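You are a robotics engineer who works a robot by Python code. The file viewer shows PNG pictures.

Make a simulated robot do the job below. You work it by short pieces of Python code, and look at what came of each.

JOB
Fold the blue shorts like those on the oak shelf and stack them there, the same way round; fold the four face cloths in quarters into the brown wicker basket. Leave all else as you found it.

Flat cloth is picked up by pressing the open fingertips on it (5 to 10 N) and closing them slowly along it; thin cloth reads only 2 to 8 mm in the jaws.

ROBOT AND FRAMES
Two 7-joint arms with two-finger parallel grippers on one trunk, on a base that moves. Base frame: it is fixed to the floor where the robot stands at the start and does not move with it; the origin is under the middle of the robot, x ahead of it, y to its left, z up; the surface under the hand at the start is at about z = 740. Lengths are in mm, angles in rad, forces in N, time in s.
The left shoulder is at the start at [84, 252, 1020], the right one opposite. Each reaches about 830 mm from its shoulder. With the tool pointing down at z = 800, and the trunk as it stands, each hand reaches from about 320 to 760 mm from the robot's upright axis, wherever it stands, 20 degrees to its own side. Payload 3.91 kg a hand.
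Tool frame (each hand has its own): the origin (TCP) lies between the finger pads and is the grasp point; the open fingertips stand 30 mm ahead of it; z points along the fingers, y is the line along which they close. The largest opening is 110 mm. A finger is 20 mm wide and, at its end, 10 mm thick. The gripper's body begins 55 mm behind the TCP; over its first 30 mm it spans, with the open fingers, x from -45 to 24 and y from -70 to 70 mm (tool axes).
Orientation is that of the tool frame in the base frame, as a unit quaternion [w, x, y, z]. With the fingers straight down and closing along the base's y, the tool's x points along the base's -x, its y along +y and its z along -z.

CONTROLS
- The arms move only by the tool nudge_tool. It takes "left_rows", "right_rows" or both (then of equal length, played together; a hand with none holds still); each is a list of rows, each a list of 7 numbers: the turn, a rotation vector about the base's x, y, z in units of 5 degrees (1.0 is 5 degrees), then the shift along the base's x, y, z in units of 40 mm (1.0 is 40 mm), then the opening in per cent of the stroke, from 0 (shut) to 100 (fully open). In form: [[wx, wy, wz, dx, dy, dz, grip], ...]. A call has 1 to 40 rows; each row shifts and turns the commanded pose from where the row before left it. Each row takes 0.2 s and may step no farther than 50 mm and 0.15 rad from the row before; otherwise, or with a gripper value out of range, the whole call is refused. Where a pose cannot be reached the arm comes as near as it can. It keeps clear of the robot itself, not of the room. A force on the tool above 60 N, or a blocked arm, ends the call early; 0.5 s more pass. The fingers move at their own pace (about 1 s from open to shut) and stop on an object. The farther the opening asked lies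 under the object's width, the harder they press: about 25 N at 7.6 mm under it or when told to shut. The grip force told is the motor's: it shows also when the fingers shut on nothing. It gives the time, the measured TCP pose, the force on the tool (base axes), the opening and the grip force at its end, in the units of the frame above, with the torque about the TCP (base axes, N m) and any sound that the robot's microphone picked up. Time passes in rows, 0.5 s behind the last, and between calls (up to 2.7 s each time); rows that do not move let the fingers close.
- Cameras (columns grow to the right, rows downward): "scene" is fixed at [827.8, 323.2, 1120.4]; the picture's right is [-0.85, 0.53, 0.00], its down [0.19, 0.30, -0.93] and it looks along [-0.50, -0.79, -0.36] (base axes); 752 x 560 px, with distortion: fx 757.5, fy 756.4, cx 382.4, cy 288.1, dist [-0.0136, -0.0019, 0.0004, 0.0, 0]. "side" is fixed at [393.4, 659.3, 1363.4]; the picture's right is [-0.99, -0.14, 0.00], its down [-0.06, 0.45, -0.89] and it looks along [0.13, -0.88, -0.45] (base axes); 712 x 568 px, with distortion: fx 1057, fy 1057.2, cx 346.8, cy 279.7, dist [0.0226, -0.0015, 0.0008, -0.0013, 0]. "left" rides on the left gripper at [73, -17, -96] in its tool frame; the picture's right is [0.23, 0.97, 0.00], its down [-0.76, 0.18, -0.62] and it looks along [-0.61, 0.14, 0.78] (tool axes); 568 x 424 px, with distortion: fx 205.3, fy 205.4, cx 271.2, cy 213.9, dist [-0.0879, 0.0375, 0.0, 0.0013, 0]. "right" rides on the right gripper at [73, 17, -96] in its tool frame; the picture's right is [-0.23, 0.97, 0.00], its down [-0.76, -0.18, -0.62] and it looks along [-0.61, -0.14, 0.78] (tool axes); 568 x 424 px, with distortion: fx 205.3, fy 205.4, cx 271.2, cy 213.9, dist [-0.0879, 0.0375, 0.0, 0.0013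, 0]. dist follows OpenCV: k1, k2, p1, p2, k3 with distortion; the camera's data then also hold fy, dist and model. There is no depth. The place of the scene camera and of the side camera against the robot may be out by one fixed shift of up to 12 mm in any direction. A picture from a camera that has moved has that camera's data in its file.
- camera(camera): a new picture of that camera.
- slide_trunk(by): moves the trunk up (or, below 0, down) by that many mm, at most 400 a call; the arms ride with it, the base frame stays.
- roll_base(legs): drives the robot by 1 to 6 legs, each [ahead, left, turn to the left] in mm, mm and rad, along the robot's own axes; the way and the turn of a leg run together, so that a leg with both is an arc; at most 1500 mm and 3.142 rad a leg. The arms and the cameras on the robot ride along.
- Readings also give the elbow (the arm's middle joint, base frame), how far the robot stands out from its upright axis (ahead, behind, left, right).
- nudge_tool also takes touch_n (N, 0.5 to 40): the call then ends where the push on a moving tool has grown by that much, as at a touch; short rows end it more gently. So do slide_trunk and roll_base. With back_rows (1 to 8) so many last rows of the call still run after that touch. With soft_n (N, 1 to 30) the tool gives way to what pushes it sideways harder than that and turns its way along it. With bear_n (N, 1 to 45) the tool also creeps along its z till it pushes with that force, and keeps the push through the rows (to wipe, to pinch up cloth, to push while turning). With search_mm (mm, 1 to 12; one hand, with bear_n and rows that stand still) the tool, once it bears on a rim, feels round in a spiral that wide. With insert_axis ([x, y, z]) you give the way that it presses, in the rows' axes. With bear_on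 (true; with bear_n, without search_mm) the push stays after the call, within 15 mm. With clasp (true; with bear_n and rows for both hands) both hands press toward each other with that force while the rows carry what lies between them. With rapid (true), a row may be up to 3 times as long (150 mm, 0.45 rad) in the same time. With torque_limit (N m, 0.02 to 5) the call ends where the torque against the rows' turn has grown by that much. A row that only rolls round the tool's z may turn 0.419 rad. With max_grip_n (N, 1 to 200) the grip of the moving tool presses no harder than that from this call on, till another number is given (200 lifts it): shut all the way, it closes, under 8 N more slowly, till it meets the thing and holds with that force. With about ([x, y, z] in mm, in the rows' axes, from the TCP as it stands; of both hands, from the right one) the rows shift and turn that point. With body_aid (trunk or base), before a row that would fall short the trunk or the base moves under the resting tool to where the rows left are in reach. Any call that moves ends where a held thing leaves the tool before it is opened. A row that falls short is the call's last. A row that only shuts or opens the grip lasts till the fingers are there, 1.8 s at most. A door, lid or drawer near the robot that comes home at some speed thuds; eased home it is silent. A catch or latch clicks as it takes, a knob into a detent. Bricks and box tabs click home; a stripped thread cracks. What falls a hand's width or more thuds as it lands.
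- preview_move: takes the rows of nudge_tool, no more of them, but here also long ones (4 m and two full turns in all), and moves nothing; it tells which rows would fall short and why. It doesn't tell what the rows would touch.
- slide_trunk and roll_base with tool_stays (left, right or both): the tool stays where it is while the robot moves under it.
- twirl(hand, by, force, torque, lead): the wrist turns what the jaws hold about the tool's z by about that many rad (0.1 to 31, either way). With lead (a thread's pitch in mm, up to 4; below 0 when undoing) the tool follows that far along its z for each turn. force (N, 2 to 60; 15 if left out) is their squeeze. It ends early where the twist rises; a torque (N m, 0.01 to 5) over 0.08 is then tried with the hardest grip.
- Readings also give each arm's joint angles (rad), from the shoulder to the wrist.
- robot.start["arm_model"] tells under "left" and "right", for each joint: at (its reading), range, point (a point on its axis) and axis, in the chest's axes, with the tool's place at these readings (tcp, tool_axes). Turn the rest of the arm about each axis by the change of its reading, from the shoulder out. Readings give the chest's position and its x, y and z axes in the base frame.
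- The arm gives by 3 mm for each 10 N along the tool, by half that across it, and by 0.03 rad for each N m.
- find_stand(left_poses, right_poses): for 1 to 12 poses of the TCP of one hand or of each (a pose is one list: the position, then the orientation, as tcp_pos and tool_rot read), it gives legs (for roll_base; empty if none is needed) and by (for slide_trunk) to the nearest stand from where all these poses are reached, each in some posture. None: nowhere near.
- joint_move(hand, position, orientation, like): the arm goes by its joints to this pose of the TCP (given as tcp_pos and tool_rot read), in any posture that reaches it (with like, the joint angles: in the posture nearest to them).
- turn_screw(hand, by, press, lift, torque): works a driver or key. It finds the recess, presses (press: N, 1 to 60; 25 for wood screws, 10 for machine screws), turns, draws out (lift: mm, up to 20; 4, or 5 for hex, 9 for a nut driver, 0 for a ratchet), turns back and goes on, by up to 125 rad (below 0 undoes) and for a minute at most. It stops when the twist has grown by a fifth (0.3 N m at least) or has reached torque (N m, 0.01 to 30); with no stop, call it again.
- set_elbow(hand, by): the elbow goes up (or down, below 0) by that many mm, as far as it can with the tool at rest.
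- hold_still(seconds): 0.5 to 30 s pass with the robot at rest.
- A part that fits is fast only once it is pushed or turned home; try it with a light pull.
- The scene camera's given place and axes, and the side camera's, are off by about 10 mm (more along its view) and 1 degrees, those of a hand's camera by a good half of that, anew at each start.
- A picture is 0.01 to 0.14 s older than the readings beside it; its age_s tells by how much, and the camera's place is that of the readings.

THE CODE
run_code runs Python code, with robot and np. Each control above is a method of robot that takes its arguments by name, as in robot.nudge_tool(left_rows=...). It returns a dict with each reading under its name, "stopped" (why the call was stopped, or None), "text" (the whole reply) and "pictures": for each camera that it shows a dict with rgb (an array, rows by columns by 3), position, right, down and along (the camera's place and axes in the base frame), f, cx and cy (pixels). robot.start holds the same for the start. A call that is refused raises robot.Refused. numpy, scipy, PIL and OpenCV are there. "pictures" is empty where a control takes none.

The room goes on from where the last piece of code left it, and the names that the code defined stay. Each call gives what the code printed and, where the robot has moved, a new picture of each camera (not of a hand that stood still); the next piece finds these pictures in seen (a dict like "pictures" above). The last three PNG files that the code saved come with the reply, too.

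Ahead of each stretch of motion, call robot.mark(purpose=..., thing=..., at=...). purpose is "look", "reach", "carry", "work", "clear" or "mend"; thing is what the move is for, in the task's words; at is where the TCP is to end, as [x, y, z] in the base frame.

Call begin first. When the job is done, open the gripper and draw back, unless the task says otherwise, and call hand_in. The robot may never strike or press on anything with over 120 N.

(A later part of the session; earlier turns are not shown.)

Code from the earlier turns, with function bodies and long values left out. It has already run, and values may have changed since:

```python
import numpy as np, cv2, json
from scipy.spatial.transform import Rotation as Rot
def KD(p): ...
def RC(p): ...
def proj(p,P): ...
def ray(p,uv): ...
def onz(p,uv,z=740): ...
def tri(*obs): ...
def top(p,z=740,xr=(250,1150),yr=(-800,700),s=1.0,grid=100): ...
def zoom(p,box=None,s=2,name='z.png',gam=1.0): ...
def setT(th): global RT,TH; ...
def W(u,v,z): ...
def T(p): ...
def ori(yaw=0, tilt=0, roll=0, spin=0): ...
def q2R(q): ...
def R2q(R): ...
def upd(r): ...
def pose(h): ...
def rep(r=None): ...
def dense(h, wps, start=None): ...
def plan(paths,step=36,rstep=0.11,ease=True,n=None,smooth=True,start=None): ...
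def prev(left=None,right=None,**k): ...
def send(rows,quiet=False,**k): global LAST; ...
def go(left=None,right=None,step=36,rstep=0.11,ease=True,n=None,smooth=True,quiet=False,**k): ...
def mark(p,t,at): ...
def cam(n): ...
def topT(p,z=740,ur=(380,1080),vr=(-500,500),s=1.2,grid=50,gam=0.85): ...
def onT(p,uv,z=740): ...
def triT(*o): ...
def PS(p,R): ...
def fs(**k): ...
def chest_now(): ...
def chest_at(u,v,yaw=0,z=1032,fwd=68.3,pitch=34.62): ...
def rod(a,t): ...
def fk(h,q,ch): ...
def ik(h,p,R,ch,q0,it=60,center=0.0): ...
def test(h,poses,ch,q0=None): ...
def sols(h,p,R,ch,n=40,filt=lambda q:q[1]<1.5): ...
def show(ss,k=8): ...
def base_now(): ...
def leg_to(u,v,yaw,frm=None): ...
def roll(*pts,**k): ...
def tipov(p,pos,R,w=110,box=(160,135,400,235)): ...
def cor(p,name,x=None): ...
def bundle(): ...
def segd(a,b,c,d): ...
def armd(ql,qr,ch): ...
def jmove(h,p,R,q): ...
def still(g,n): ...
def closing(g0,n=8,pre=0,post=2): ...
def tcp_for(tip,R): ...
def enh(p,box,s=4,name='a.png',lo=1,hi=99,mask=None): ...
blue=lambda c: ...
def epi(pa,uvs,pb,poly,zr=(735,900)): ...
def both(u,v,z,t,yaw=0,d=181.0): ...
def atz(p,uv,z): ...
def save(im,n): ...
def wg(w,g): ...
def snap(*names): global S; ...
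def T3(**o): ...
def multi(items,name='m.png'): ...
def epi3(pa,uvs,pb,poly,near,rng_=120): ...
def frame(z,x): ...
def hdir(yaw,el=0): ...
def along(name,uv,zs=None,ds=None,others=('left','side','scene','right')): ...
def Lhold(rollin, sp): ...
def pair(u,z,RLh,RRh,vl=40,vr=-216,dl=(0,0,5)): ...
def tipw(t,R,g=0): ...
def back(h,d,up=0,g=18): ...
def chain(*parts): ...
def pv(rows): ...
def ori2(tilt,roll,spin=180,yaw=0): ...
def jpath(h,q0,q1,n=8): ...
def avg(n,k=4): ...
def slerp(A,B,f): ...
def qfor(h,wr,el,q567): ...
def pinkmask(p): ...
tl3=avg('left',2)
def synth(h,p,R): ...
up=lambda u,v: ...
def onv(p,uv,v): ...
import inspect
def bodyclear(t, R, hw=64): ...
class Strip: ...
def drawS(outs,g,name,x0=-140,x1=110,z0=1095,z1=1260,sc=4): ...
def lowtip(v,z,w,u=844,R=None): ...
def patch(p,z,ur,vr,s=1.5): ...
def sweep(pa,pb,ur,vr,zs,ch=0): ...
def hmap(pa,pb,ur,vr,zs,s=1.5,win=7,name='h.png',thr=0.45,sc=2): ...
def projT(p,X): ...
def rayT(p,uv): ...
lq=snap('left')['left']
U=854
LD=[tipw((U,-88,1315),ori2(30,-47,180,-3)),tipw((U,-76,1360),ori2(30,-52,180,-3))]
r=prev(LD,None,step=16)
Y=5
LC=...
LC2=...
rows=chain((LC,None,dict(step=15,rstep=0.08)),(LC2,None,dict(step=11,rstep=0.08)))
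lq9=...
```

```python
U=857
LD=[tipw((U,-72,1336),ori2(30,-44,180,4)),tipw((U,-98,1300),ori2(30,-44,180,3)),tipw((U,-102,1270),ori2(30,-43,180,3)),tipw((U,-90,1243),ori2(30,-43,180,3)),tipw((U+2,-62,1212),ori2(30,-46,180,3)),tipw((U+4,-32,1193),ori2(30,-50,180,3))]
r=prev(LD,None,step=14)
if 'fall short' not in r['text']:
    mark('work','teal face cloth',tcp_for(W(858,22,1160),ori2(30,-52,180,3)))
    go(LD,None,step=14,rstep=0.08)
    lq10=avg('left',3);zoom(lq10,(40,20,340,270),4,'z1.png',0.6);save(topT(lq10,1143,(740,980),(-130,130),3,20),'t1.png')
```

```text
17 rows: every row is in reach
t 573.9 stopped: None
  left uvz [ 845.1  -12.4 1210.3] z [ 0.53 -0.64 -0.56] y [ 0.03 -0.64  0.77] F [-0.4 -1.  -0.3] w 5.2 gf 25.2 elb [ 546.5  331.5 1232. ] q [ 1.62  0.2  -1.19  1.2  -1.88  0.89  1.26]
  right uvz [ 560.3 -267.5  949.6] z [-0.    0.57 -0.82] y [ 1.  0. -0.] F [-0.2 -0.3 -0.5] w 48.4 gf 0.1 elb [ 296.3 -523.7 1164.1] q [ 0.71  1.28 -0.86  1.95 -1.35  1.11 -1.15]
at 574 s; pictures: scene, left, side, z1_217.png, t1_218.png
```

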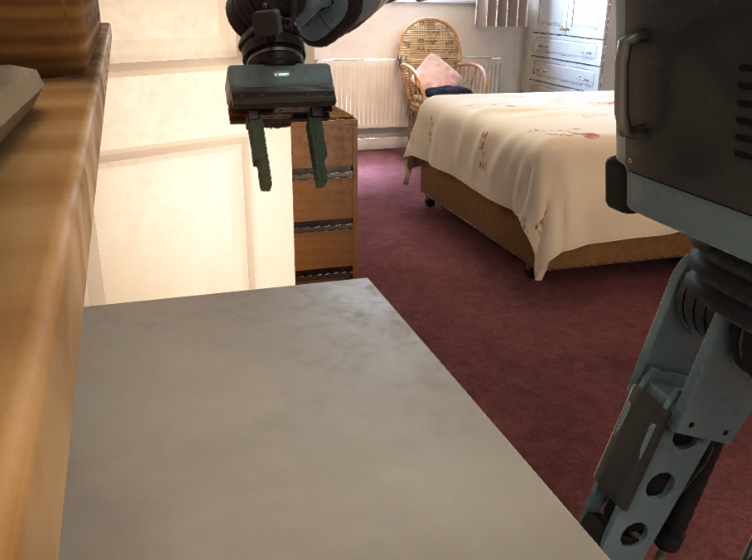

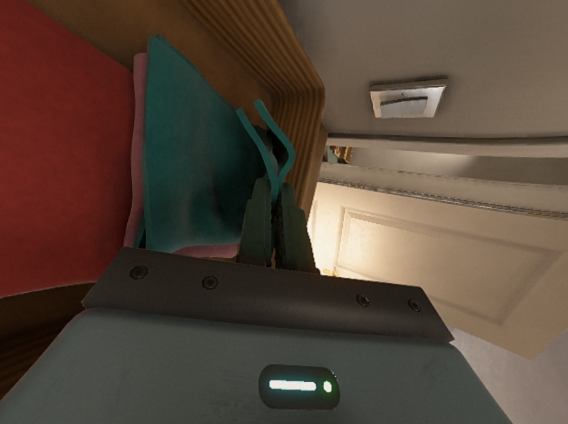

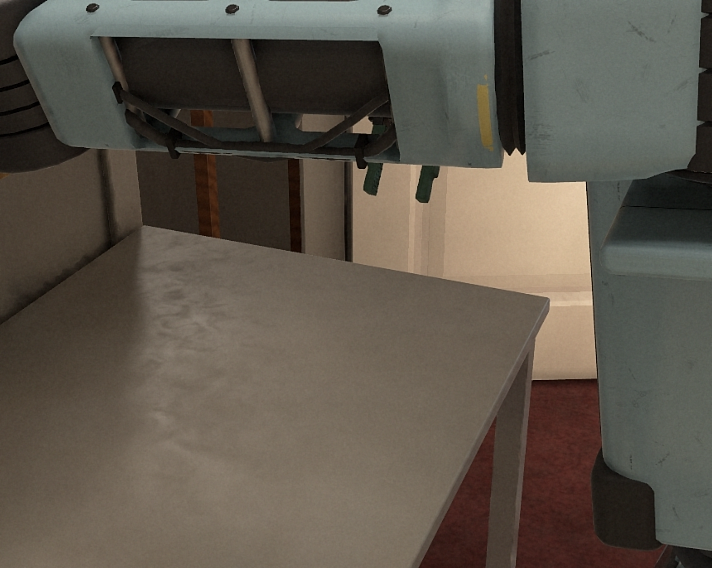

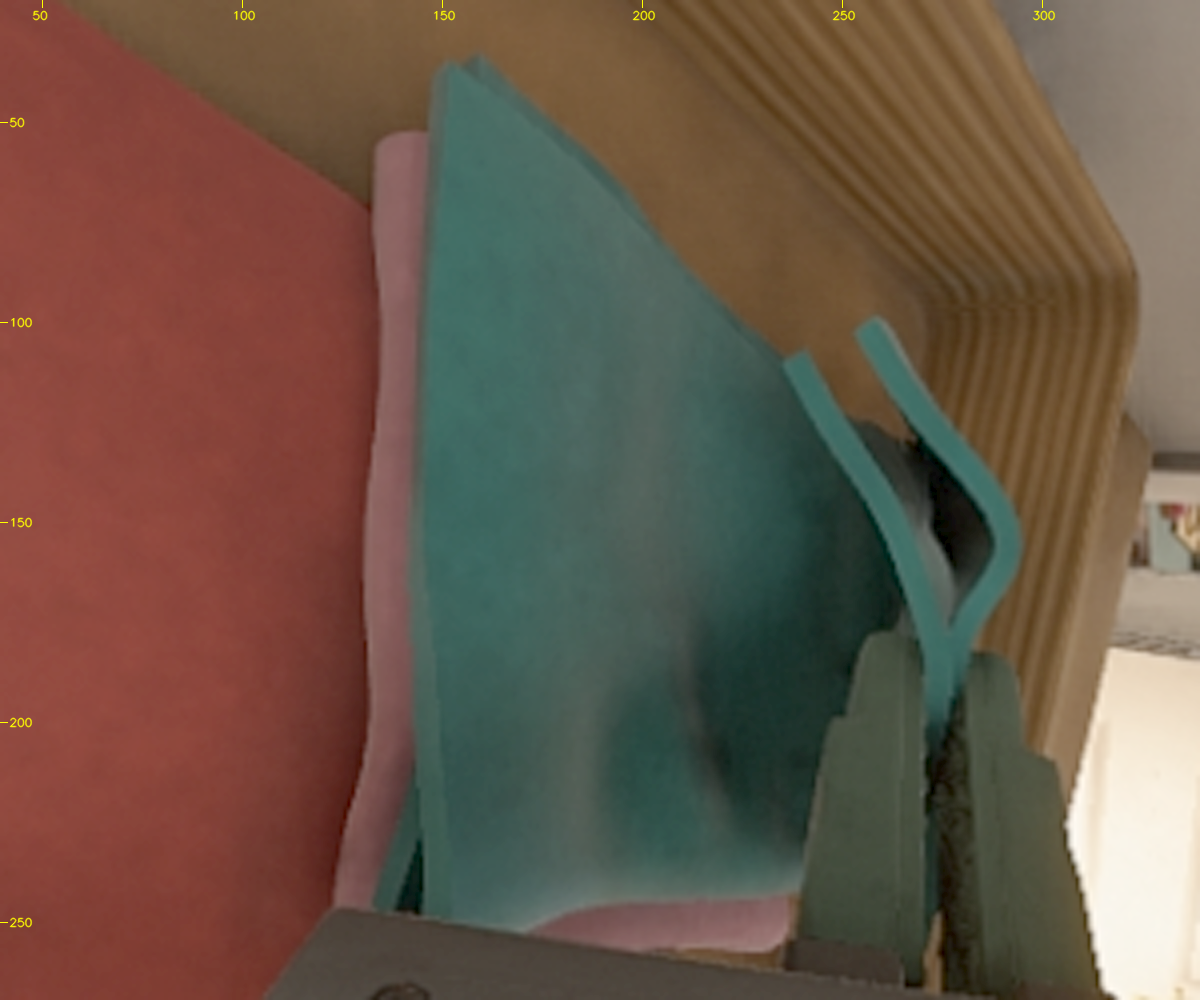

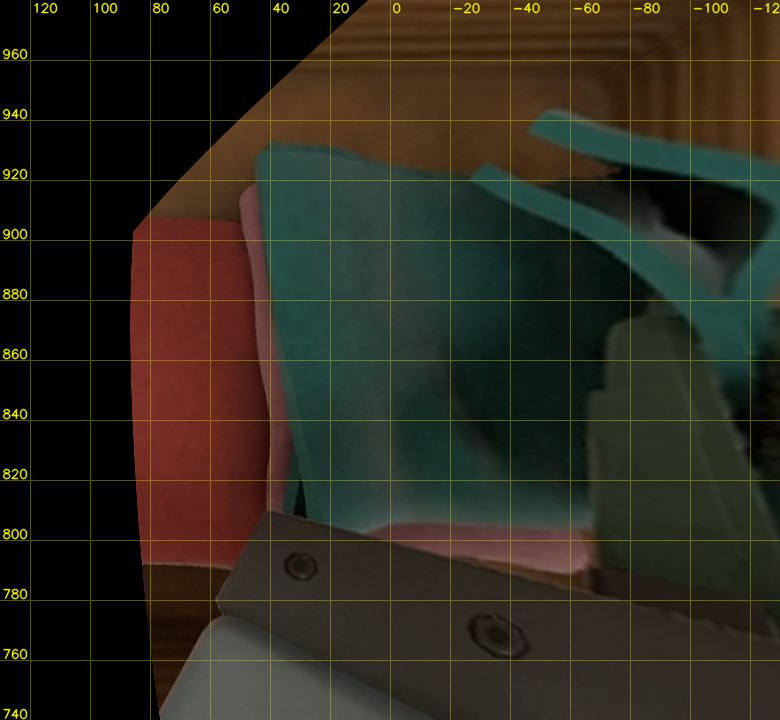

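```python
print(T(lq9['position']),T(lq10['position']))
print(triT((lq9,(88.5,85)),(lq10,(150,36))),triT((lq9,(105,82)),(lq10,(159,34))))
print(epi3(lq10,[(146,80),(144,130),(144,180),(146,215),(149,245)],lq9,[(88,86),(82,110),(74,135),(68,160),(67,185),(72,196)],(860,45,1145),60))
for z in (1138,1144,1150): print(z,onT(lq10,[(143,212),(134,245),(148,245),(143,150)],z)[:,:2].tolist())
```

```text
[ 849.    68.4 1457.3] [ 857.7   95.4 1272.9]
(array([ 924.8,   45.8, 1148. ]), [0.8, 0.8]) (array([ 942.8,   31.2, 1123.1]), [1.2, 1.2])
(146, 80) [ 902.3   46.8 1152.5] 0.2
(144, 130) [ 875.4   49.9 1167. ] 0.2
(144, 180) [ 852.9   51.7 1179.2] 0.1
(146, 215) [ 839.1   52.3 1186.9] 0.2
(149, 245) [ 827.4   51.5 1191.2] 0.1
[[ 902.3   46.8 1152.5]
 [ 875.4   49.9 1167. ]
 [ 852.9   51.7 1179.2]
 [ 839.1   52.3 1186.9]
 [ 827.4   51.5 1191.2]]
1138 [[830.4, 30.1], [808.5, 32.7], [807.7, 23.6], [868.6, 36.0]]
1144 [[831.7, 33.0], [810.6, 35.5], [809.8, 26.8], [868.1, 38.6]]
1150 [[832.9, 35.9], [812.8, 38.3], [812.1, 29.9], [867.6, 41.3]]
at 574 s; pictures: none, as the robot has not moved
```

```python
p,R=pose('left');e=T(p+R.apply([0,0,8]));print(e)
for nm,uv,Ld in[('outer',(256,101),74),('inner',(238,110),64)]:
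    c,d_=rayT(lq10,uv);ts=np.arange(80,220,1.);P=c+ts[:,None]*d_;D=np.linalg.norm(P-e,axis=1)
    print(nm,D.min().round(),[P[i].round().tolist() for i in range(1,len(ts)) if (D[i]-Ld)*(D[i-1]-Ld)<=0])
c,d_=rayT(lq,(288,84))
```

```text
[ 849.4  -17.5 1205.9]
outer 63.0 [[918.0, -11.0, 1177.0]]
inner 61.0 [[891.0, 31.0, 1206.0], [903.0, 7.0, 1181.0]]
at 574 s; pictures: none, as the robot has not moved
```

```python
Rf=ori2(30,-55,180,3)
LD=[tipw((868,-10,1181),ori2(30,-52,180,3)),tipw((873,8,1169),Rf),tipw((873,20,1163),Rf)]
print(bodyclear((873,20,1163),Rf))
go(LD,None,step=9,rstep=0.05)
lq11=avg('left',3);zoom(lq11,(120,30,380,270),4,'z1.png',0.6)
for z in (1145,1155): print(onT(lq11,[(240,80)],z))
```

```text
(np.float64(28.0), np.float64(13.0), np.float64(1140.0))
t 576.5 stopped: None
  left uvz [ 856.7   40.  1177. ] z [ 0.54 -0.69 -0.49] y [ 0.03 -0.57  0.82] F [-0.  -1.1  0. ] w 5.2 gf 25.1 elb [ 534.5  373.  1198.1] q [ 1.51  0.32 -1.14  1.25 -1.8   0.79  1.14]
  right uvz [ 560.4 -267.7  949.5] z [-0.    0.57 -0.82] y [ 1.  0. -0.] F [-0.3 -0.5 -0.4] w 48.4 gf 0.1 elb [ 296.3 -523.7 1164.1] q [ 0.71  1.28 -0.86  1.95 -1.35  1.11 -1.15]
[[ 932.1   58.3 1145. ]]
[[ 924.6   69.4 1155. ]]
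at 576 s; pictures: scene, left, side, z1_219.png
```

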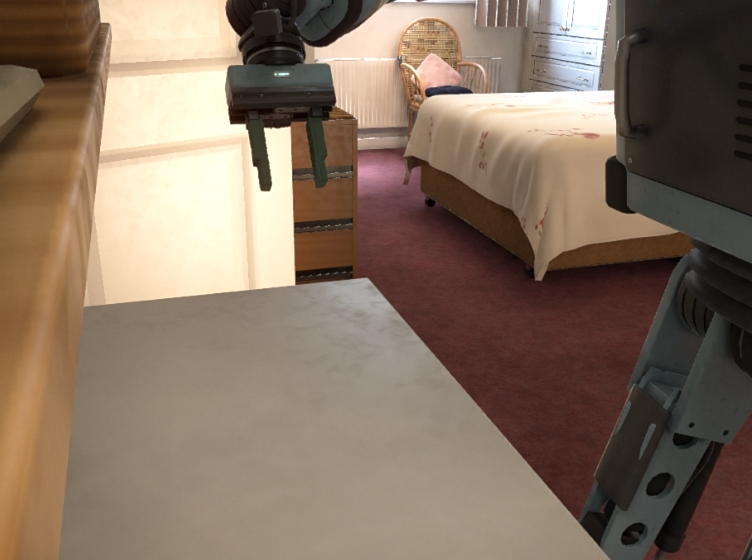

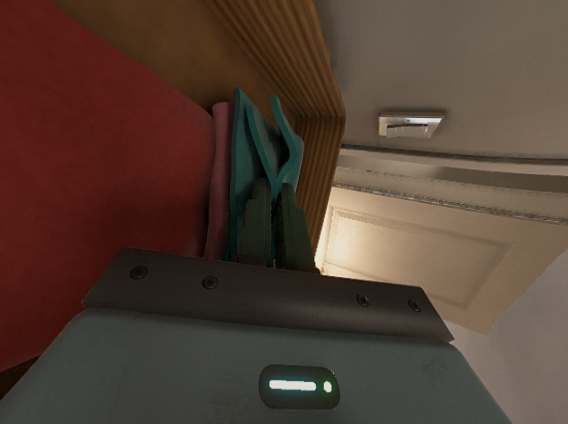

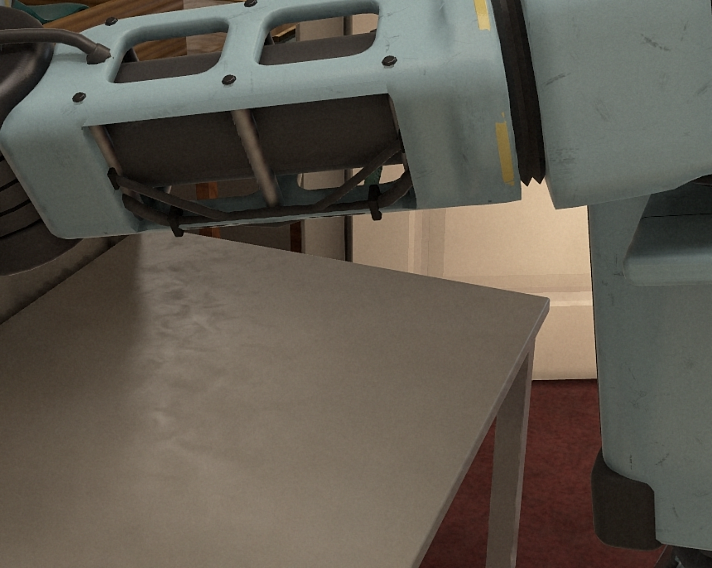

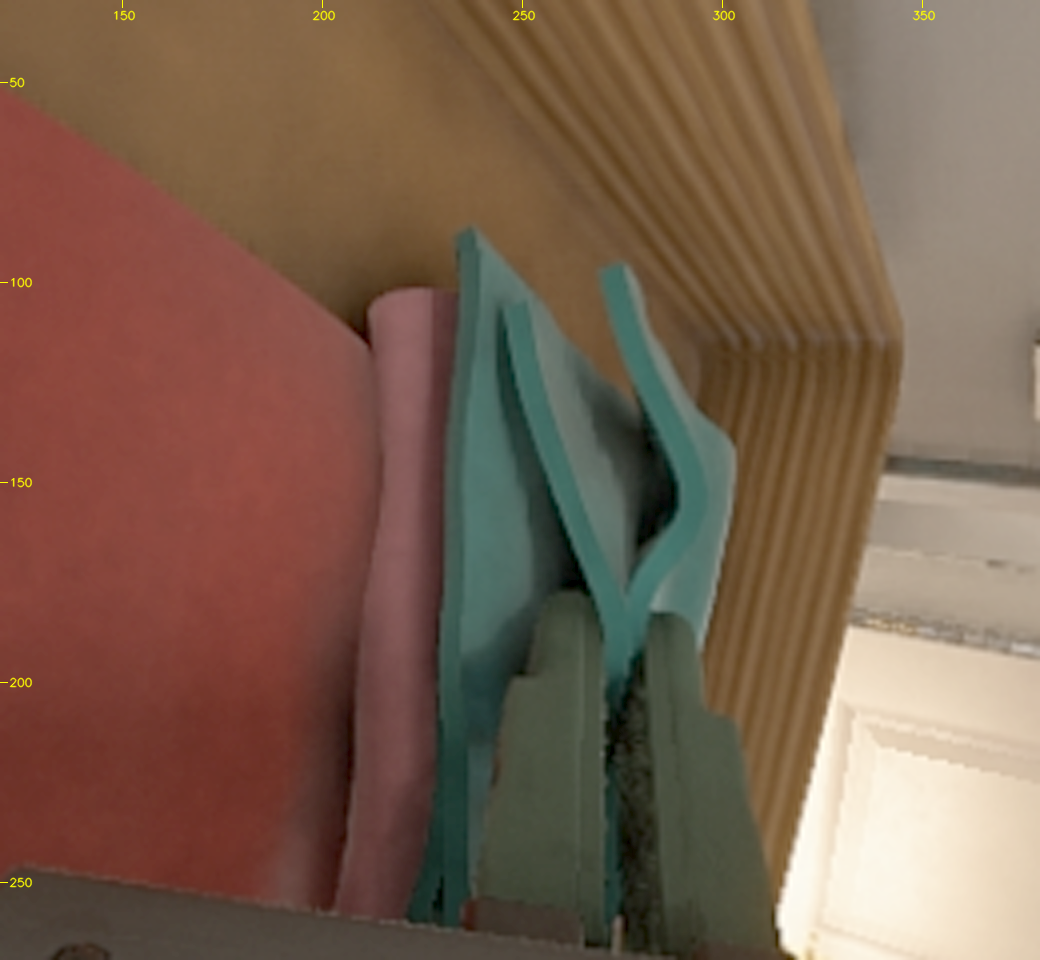

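```python
print(triT((lq10,(151,36)),(lq11,(237,87))))
print(epi3(lq11,[(234,130),(233,180),(233,220),(234,250)],lq10,[(149,38),(146,80),(144,130),(144,180),(146,215),(149,250)],(860,42,1148),50))
p,R=pose('left');e=T(p+R.apply([0,0,8]));print(e)
for nm,uv,Ld in[('outer',(273,96),74),('inner',(248,106),64)]:
    c,d_=rayT(lq11,uv);ts=np.arange(80,220,1.);P=c+ts[:,None]*d_;D=np.linalg.norm(P-e,axis=1)
    print(nm,D.min().round(),[P[i].round().tolist() for i in range(1,len(ts)) if (D[i]-Ld)*(D[i-1]-Ld)<=0],[P[np.argmin(abs(P[:,2]-z))].round().tolist() for z in(1150,1160)])
```

```text
(array([ 940.6,   36.2, 1123.3]), [1.2, 1.2])
(234, 130) [ 909.3   38.  1130.7] 0.3
(233, 180) [ 874.4   36.  1137.1] 0.3
(233, 220) [ 846.4   33.7 1142.3] 0.2
(234, 250) [ 824.6   30.8 1146.2] 0.1
[[ 909.3   38.  1130.7]
 [ 874.4   36.  1137.1]
 [ 846.4   33.7 1142.3]
 [ 824.6   30.8 1146.2]]
[ 861.    34.5 1173. ]
outer 64.0 [[933.0, 37.0, 1156.0]] [[939.0, 27.0, 1150.0], [930.0, 43.0, 1160.0]]
inner 61.0 [[905.0, 81.0, 1173.0], [918.0, 55.0, 1152.0]] [[919.0, 53.0, 1150.0], [913.0, 65.0, 1160.0]]
at 576 s; pictures: none, as the robot has not moved
```

```python
L0=[tipw((874,16,1155),Rf)]
pp=L0[0][0]-Rf.apply([0,0,40])+[0,0,3]
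L1=[(pp,Rf,16)]
Rl=ori2(30,-22,180,3)
L2=[(W(822,72,1228),ori2(30,-45,180,3),20),(W(800,50,1285),Rl,20)]
r0=plan({'left':L0},6,0.05)['left_rows']
go(L0,None,step=6,quiet=True)
rows=chain((L1,None,dict(step=12)),(L2,None,dict(step=25,rstep=0.08)))
rows['left_rows']=still(14,3)+rows['left_rows']
for r_ in rows['left_rows'][3:]: r_[6]=max(r_[6],15)
if pv(rows):
    mark('clear','teal face cloth',L2[-1][0]);send(rows)
    lr1=avg('left',6);zoom(lr1,(120,20,440,280),3.5,'z1.png',0.7)
    save(topT(lr1,1145,(720,1000),(-160,200),2.5,20),'t1.png')
```

```text
17 rows: every row is in reach
t 581.2 stopped: None
  left uvz [ 799.7   49.5 1285.9] z [ 0.51 -0.3  -0.81] y [ 0.05 -0.93  0.37] F [-0.4 -1.3 -0.8] w 22.2 gf 0.0 elb [ 538.7  340.9 1322.8] q [ 1.9   0.23 -1.27  1.26 -1.82  1.4   1.19]
  right uvz [ 560.4 -267.7  949.5] z [-0.    0.57 -0.82] y [ 1.  0. -0.] F [-0.2 -0.3 -0.3] w 48.4 gf 0.1 elb [ 296.3 -523.7 1164.1] q [ 0.71  1.28 -0.86  1.95 -1.35  1.11 -1.15]
at 581 s; pictures: scene, left, side, z1_220.png, t1_221.png
```

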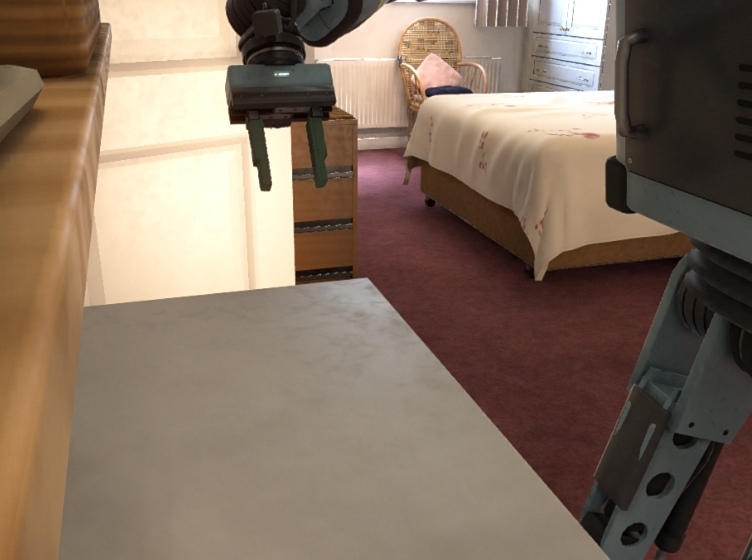

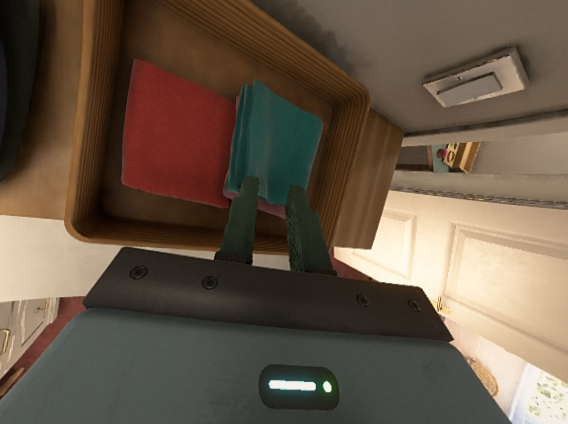

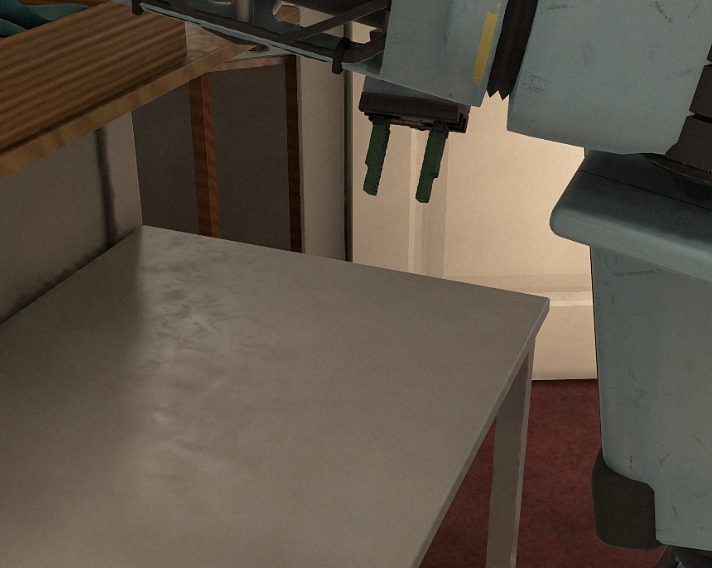

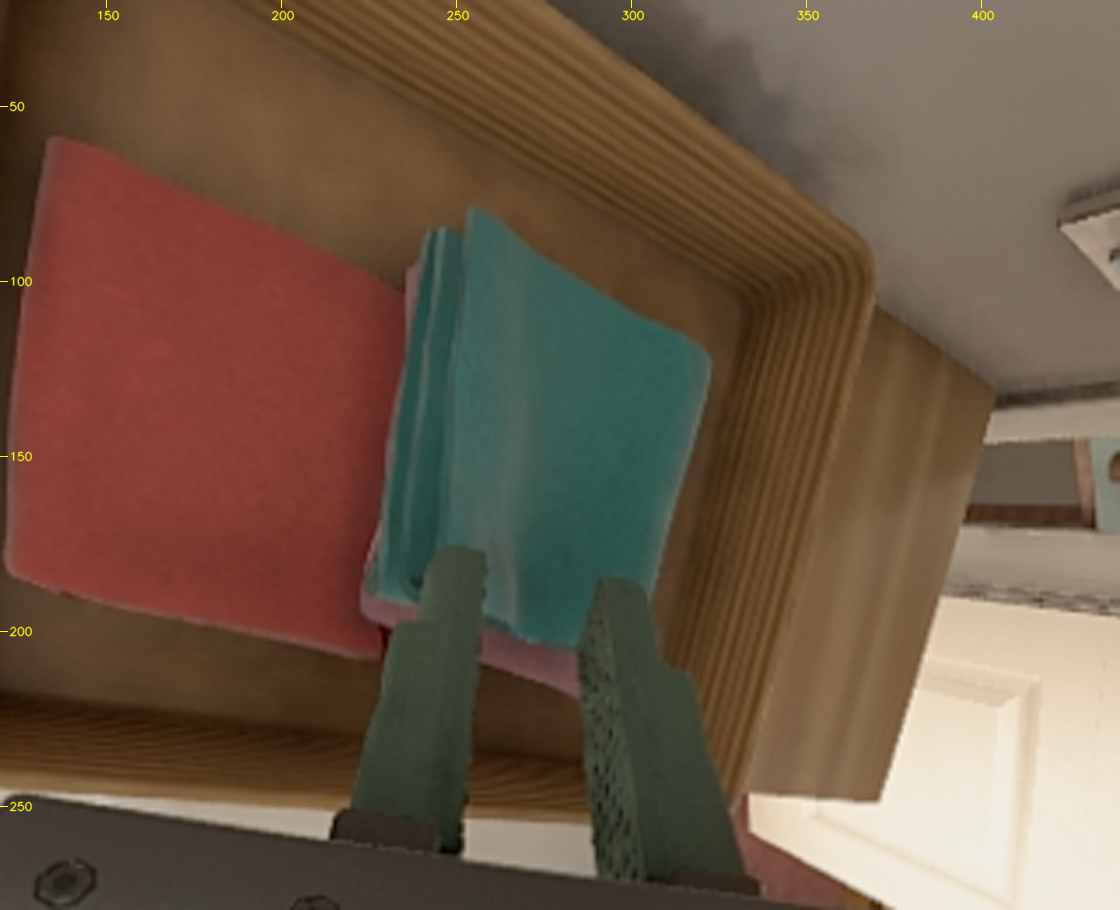

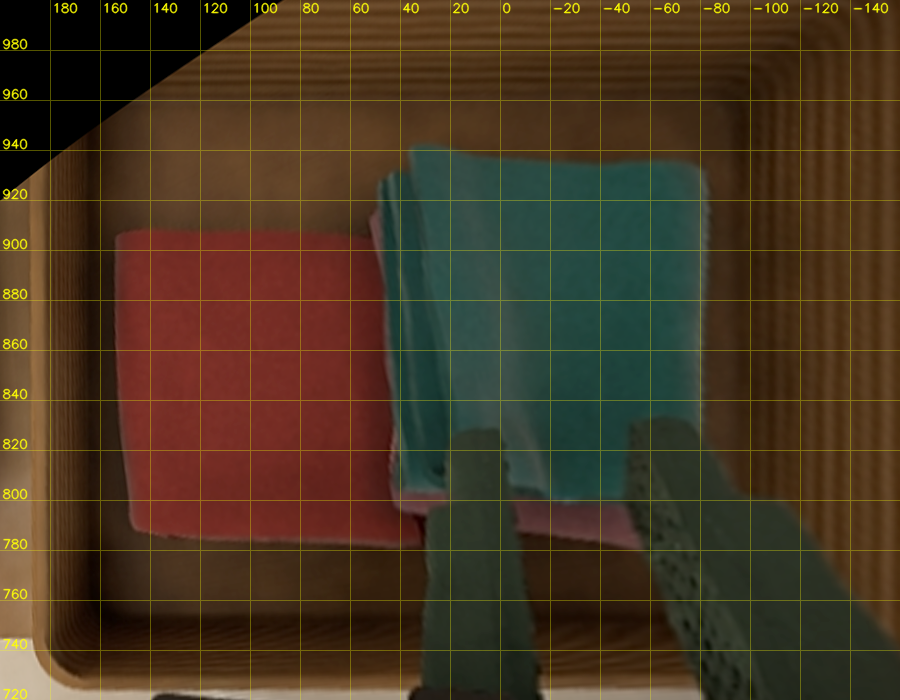

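```python
Ry=ori2(38,-18)
L1=[tipw((680,110,1255),ori2(25,-22),25),tipw((615,160,1170),ori2(22,-22),30),tipw((622,170,1000),ori2(28,-20),35)]
L2=[tipw((670,215,900),ori2(35,-18),35),tipw((730,245,855),Ry,35)]
test('left',[w[:2] for w in L1+L2],chest_now())
def shelfclear(w):
    P=np.array([T(w[0]+w[1].apply([x,y,z])) for x,y,z in[(73+dx,-17+dy,-96+dz) for dx in(-22,22) for dy in(-22,22) for dz in(-22,22)]+[(x,y,z) for x in(-45,24) for y in(-65,65) for z in(-55,-120)]+[(x,y,z) for x in(-50,50) for y in(-50,50) for z in(-150,-230)]+[(0,0,30)]])
    du_=722-P[:,0];lo=1063-P[:,2];hi=P[:,2]-1162
    d=np.where(du_>0,np.hypot(du_,np.maximum(np.maximum(lo,hi),0)),np.maximum(lo,hi));return d.min().round()
def sweepclear(rows,h='left'):
    p,R=pose(h);p=p.copy();o=[]
    for w in rows[h+'_rows']:
        p=p+np.array(w[3:6])*40;R=Rot.from_rotvec(np.radians(5)*np.array(w[:3]))*R;o.append(shelfclear((p,R)))
    return np.array(o)
rows=plan({'left':L1+L2},36,0.11);print(sweepclear(rows));pv(rows)
```

```text
left [ 667.3  120.2 1280.2] err 0.0 0.0 q [ 1.87  0.58 -1.17  1.87 -1.65  1.53  1.39] elbow [ 504.  451. 1308.] wrist [ 587.  185. 1440.]
left [ 603.8  170.4 1195.8] err 0.0 0.0 q [ 1.7   0.83 -1.18  2.22 -1.67  1.45  1.46] elbow [ 460.  520. 1260.] wrist [ 532.  236. 1359.]
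left [ 607.9  179.1 1024.9] err 0.0 0.0 q [ 1.36  0.89 -1.42  2.3  -2.28  1.22  1.54] elbow [ 433.  533. 1176.] wrist [ 519.  236. 1183.]
left [652.8 222.6 923.4] err 0.0 0.0 q [ 1.16  0.92 -1.51  2.08 -2.62  0.96  1.51] elbow [ 406.  539. 1137.] wrist [ 544.  271. 1072.]
left [711.5 252.3 877.5] err 0.0 0.0 q [ 1.13  0.87 -1.52  1.8  -2.65  0.74  1.44] elbow [ 414.  526. 1123.] wrist [ 594.  299. 1020.]
[100.  99.  97.  98. 103. 104. 106. 107. 105.  81.  65.  64.  65.  61.
  51.  44.  47.  38.  41.]
19 rows: every row is in reach
at 581 s; pictures: scene, side
```

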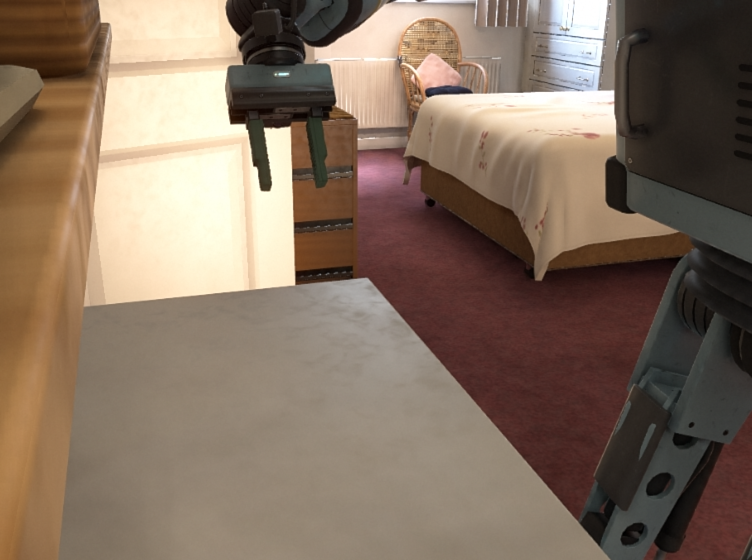

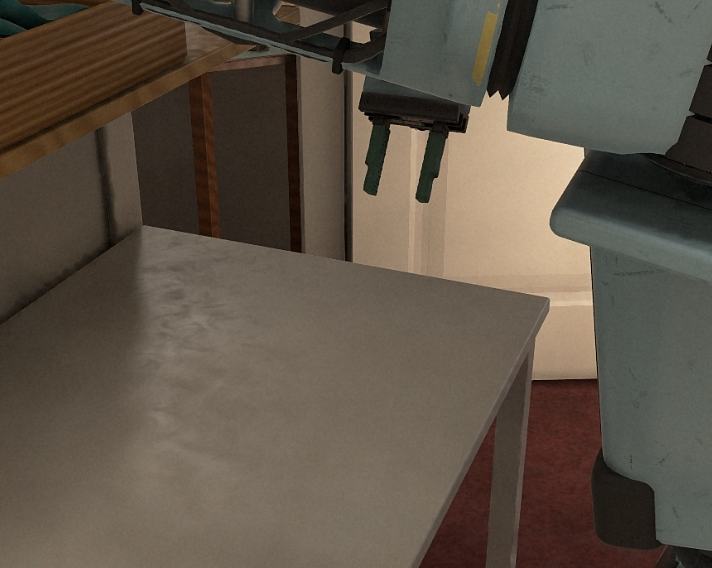

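```python
mark('reach','yellow face cloth',W(870,250,770))
go(L1+L2[:1],None);y1=avg('left',6)
go(L2[1:],None,step=25);y2=avg('left',6)
save(np.hstack([y1['rgb'],y2['rgb']]),'y12.png')
def ybox(p,m=15):
    im=p['rgb'].astype(float);k=(im[...,0]>im[...,2]*2.2)&(im[...,1]>im[...,0]*0.72)&(im[...,0]>35)
    n,lab,st,_=cv2.connectedComponentsWithStats(k.astype(np.uint8));i=1+st[1:,4].argmax();x,y,w,h=st[i,:4]
    return (max(x-m,0),max(y-m,0),min(x+w+m,im.shape[1]),min(y+h+m,im.shape[0]))
b=ybox(y2);print(b);zoom(y2,b,1100/(b[2]-b[0]),'z1.png',0.55)
```

```text
t 585.0 stopped: None
  left uvz [653.  222.8 922.9] z [ 0.58 -0.25 -0.78] y [ 0.   -0.95  0.3 ] F [-0.1 -1.2  0. ] w 37.0 gf 0.1 elb [ 407.8  539.2 1138.2] q [ 1.18  0.92 -1.52  2.08 -2.63  0.97  1.52]
  right uvz [ 560.3 -267.5  949.7] z [-0.    0.57 -0.82] y [ 1.  0. -0.] F [-0.3 -0.5 -0.5] w 48.4 gf 0.1 elb [ 296.3 -523.7 1164.1] q [ 0.71  1.28 -0.86  1.95 -1.35  1.11 -1.15]
t 586.5 stopped: None
  left uvz [711.1 252.2 877.6] z [ 0.61 -0.25 -0.75] y [-0.   -0.95  0.31] F [-0.4 -1.1 -0.7] w 37.0 gf 0.0 elb [ 415.2  527.7 1125. ] q [ 1.14  0.87 -1.54  1.8  -2.64  0.74  1.44]
  right uvz [ 560.3 -267.5  949.7] z [-0.    0.57 -0.82] y [ 1.  0. -0.] F [-0.5 -0.2 -0.6] w 48.4 gf 0.0 elb [ 296.3 -523.7 1164.1] q [ 0.71  1.28 -0.86  1.95 -1.35  1.11 -1.15]
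(np.int32(27), 0, np.int32(269), np.int32(124))
at 586 s; pictures: scene, left, side, y12_222.png, z1_223.png
```

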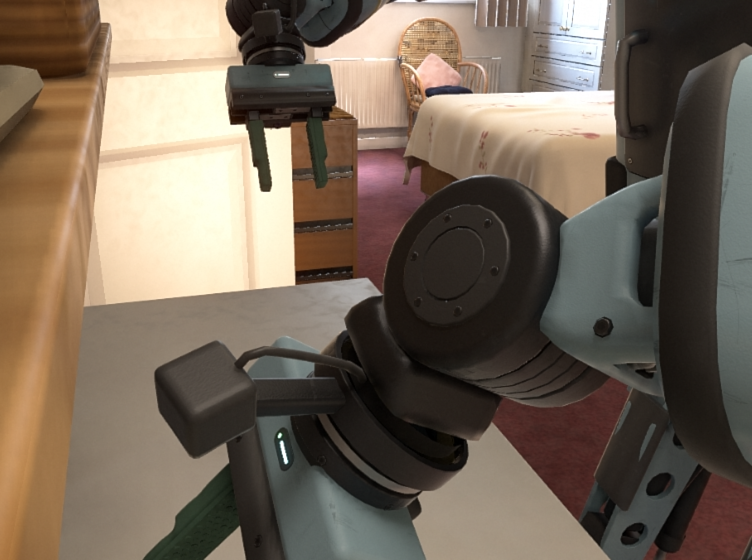

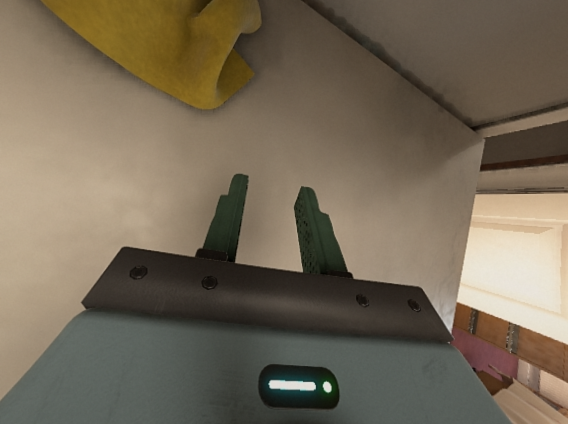

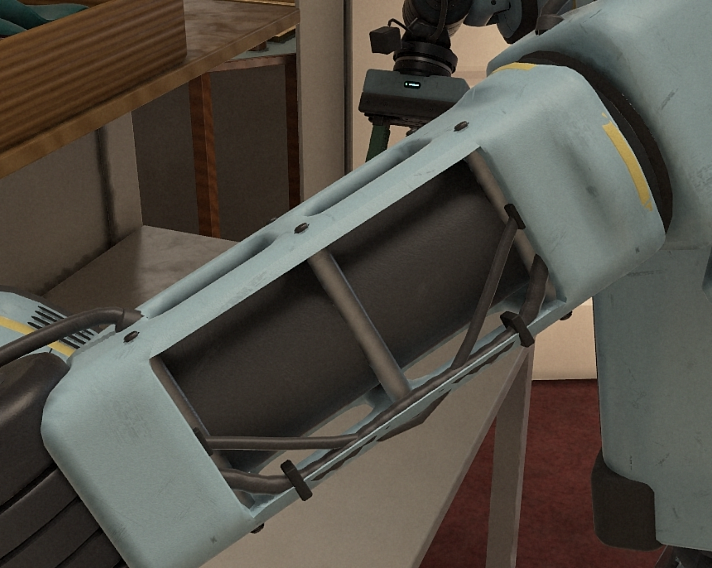

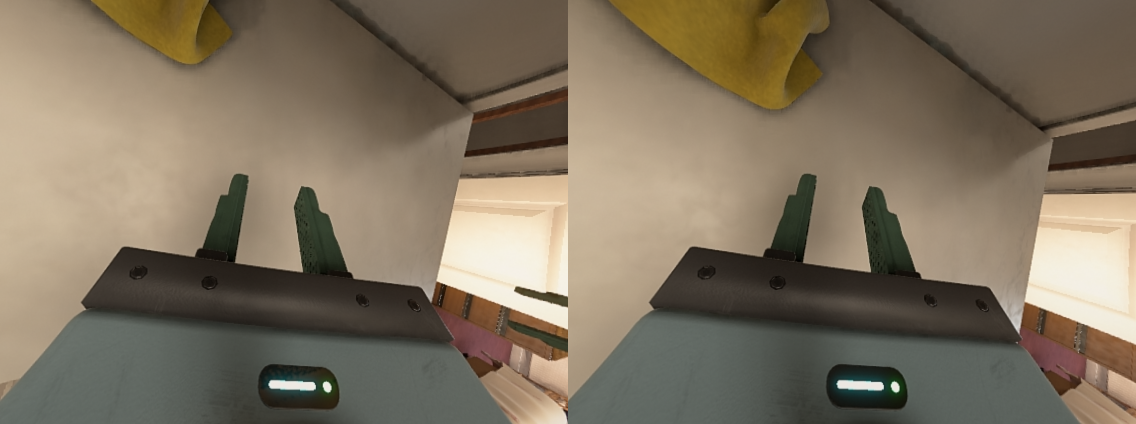

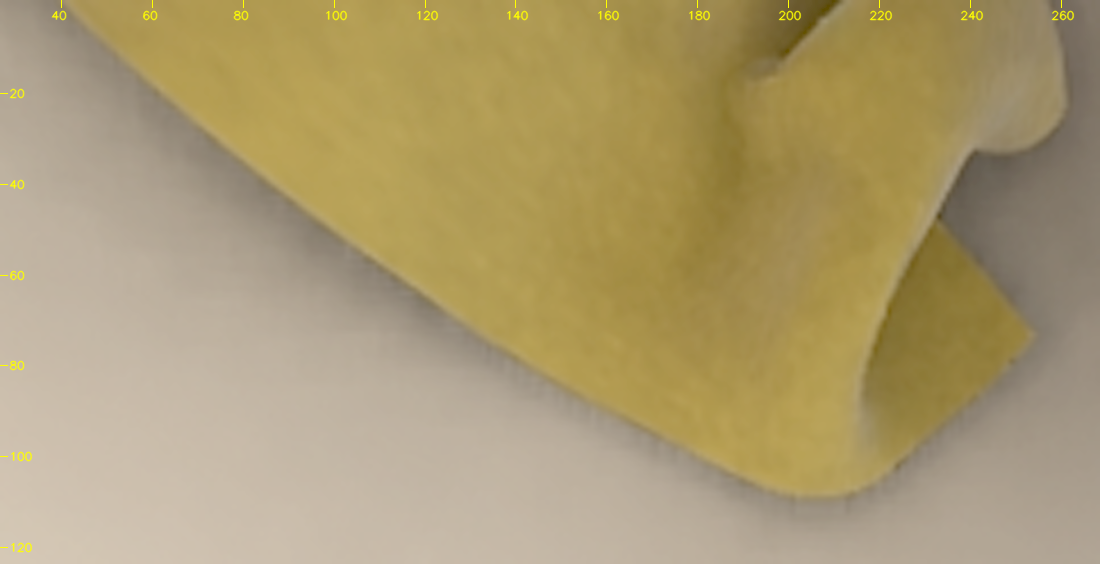

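```python
print(triT((y1,(233,34)),(y2,(254,73))))
print(onT(y2,[(254,73),(233,48),(224,102)],743))
save(topT(y2,743,(800,990),(190,400),4,10),'t1.png')
zoom(y1,(120,0,260,90),7,'z1.png',0.55)
print(epi3(y2,[(216,90),(222,66),(231,48),(241,32)],y1,[(197,58),(196,48),(197,35),(201,20),(207,6),(210,0)],(860,285,775),70))
H,Q=hmap(y1,y2,(800,940),(220,380),np.arange(735,820,2),s=2,win=8,sc=2)
```

```text
(array([888.4, 242.9, 736.5]), [0.7, 0.7])
[[884.6 244.4 743. ]
 [902.3 275.3 743. ]
 [834.5 273.7 743. ]]
(216, 90) [840.3 286.1 751.1] 0.0
(222, 66) [863.9 285.7 760. ] 0.1
(231, 48) [884.5 280.5 764.6] 0.0
(241, 32) [926.4 269.4 742.6] 14.1
[[840.3 286.1 751.1]
 [863.9 285.7 760. ]
 [884.5 280.5 764.6]
 [926.4 269.4 742.6]]
at 586 s; pictures: t1_224.png, z1_225.png, h_226.png
```

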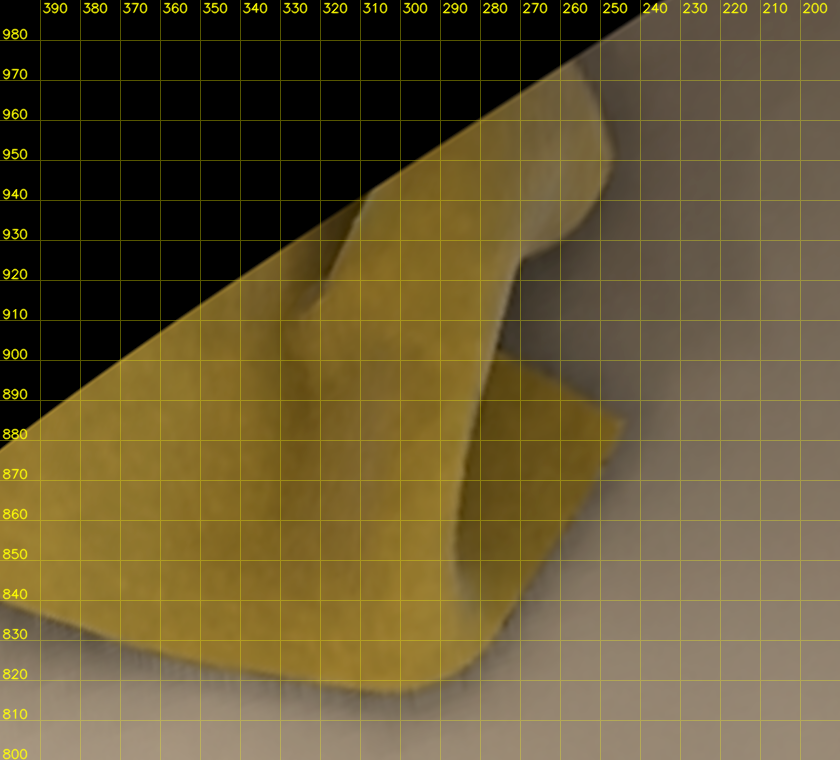

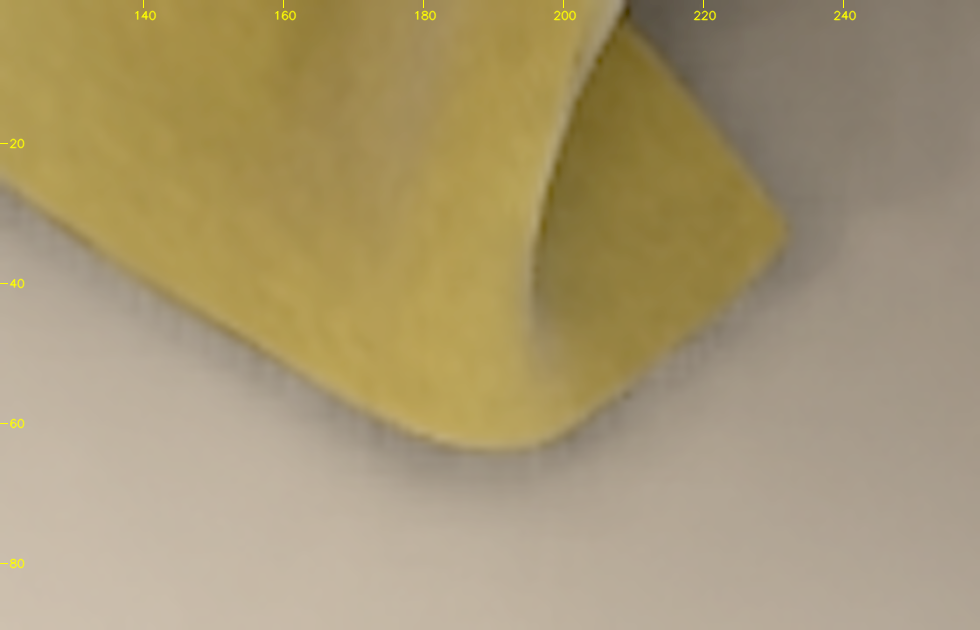

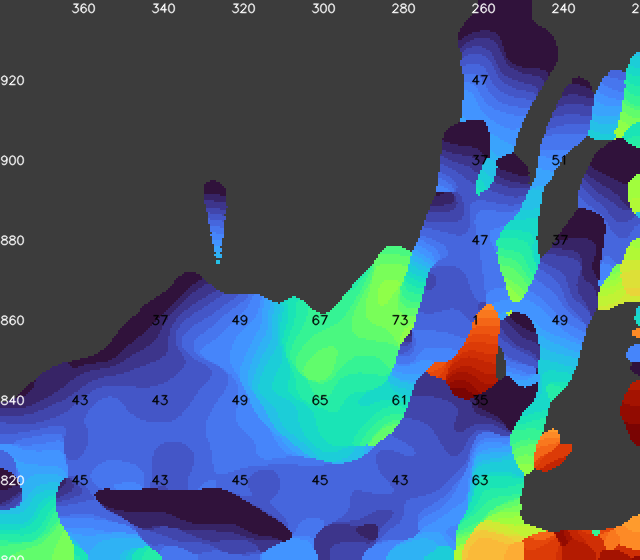

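```python
import linecache
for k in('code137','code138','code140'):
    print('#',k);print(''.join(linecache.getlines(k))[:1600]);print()
zoom(tl3,(180,90,360,260),5,'z.png',0.7);
```

```text
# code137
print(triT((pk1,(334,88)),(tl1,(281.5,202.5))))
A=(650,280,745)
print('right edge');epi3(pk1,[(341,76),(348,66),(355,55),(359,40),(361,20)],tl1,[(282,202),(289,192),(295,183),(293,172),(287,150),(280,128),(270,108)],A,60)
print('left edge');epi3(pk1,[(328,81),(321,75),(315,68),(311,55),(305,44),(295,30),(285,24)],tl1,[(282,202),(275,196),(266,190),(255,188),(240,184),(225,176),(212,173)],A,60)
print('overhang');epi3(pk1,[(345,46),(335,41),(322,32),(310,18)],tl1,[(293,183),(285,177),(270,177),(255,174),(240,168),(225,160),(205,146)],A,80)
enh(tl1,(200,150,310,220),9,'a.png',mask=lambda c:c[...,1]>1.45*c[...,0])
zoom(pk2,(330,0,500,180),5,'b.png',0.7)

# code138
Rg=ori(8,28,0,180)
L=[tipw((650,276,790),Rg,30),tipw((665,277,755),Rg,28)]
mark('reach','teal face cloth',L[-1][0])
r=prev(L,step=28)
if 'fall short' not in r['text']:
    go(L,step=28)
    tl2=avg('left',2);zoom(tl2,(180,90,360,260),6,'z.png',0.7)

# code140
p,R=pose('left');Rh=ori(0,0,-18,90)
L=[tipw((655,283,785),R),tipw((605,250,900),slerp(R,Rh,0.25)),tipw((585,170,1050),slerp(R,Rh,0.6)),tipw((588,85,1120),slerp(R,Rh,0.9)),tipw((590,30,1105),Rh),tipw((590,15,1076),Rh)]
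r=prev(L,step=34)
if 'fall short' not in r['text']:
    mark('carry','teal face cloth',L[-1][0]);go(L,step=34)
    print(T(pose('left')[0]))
at 586 s; pictures: z_227.png
```

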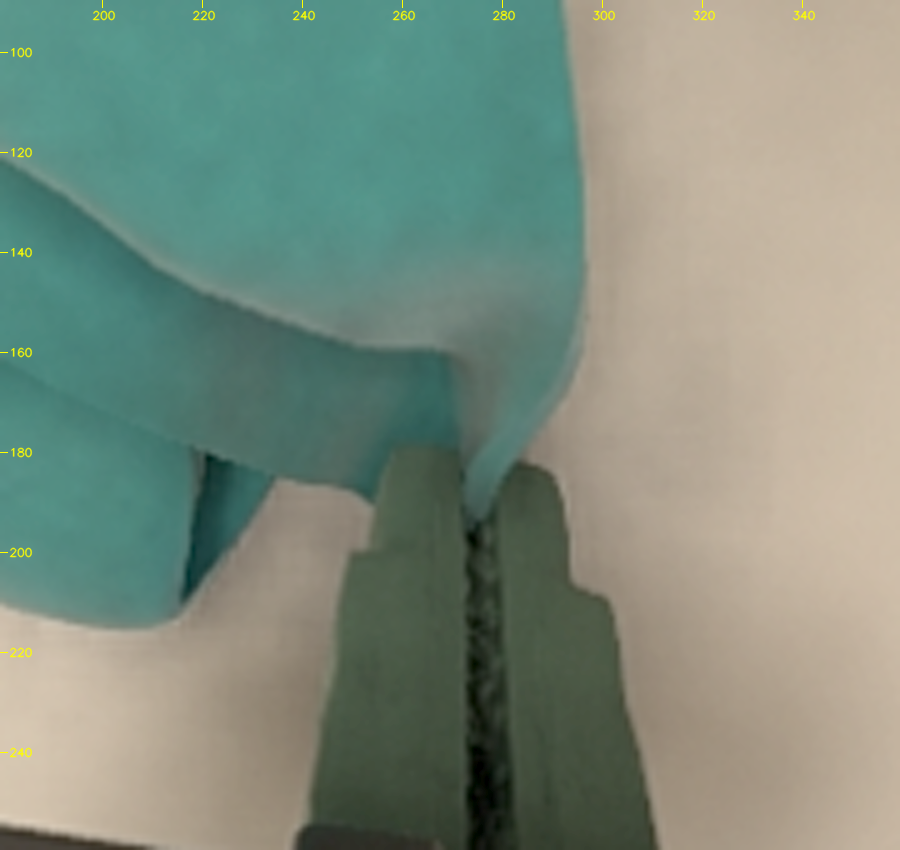

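```python
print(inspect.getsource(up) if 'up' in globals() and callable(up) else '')
for yaw,t in[(12,35),(12,42),(12,48),(5,45),(0,45)]:
    R=ori(yaw,t,0,180);print(yaw,t);test('left',[tipw((840,250,800),R)[:2],tipw((888,256,750),R)[:2]],chest_now())
ch=chest_now();print(ch)
```

```text
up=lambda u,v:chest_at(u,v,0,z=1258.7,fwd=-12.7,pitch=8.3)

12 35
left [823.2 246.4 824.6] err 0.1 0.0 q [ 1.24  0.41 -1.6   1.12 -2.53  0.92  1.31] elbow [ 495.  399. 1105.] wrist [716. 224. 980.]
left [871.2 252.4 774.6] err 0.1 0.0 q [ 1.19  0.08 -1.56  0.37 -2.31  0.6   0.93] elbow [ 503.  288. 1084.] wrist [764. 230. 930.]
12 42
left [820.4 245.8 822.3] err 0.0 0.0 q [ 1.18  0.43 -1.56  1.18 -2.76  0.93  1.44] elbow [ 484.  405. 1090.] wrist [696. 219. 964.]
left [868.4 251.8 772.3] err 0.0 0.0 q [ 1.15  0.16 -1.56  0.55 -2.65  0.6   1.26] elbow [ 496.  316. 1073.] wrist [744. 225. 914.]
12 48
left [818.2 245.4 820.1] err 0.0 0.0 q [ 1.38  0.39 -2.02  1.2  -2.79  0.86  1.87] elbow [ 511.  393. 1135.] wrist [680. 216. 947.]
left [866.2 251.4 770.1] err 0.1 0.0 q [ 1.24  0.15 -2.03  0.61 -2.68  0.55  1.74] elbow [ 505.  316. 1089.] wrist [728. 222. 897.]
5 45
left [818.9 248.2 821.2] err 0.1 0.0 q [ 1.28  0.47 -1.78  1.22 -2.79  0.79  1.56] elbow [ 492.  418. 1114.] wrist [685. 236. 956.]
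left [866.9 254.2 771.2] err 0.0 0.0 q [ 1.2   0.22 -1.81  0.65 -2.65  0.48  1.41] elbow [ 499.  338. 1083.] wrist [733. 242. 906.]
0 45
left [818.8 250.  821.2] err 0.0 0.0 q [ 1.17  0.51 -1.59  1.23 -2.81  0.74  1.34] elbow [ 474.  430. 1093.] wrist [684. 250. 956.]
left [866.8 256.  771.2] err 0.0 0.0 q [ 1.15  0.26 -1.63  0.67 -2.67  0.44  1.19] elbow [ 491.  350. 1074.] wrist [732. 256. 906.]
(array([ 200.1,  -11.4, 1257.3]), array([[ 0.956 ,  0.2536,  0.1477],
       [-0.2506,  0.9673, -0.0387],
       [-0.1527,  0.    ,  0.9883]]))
at 586 s; pictures: none, as the robot has not moved
```

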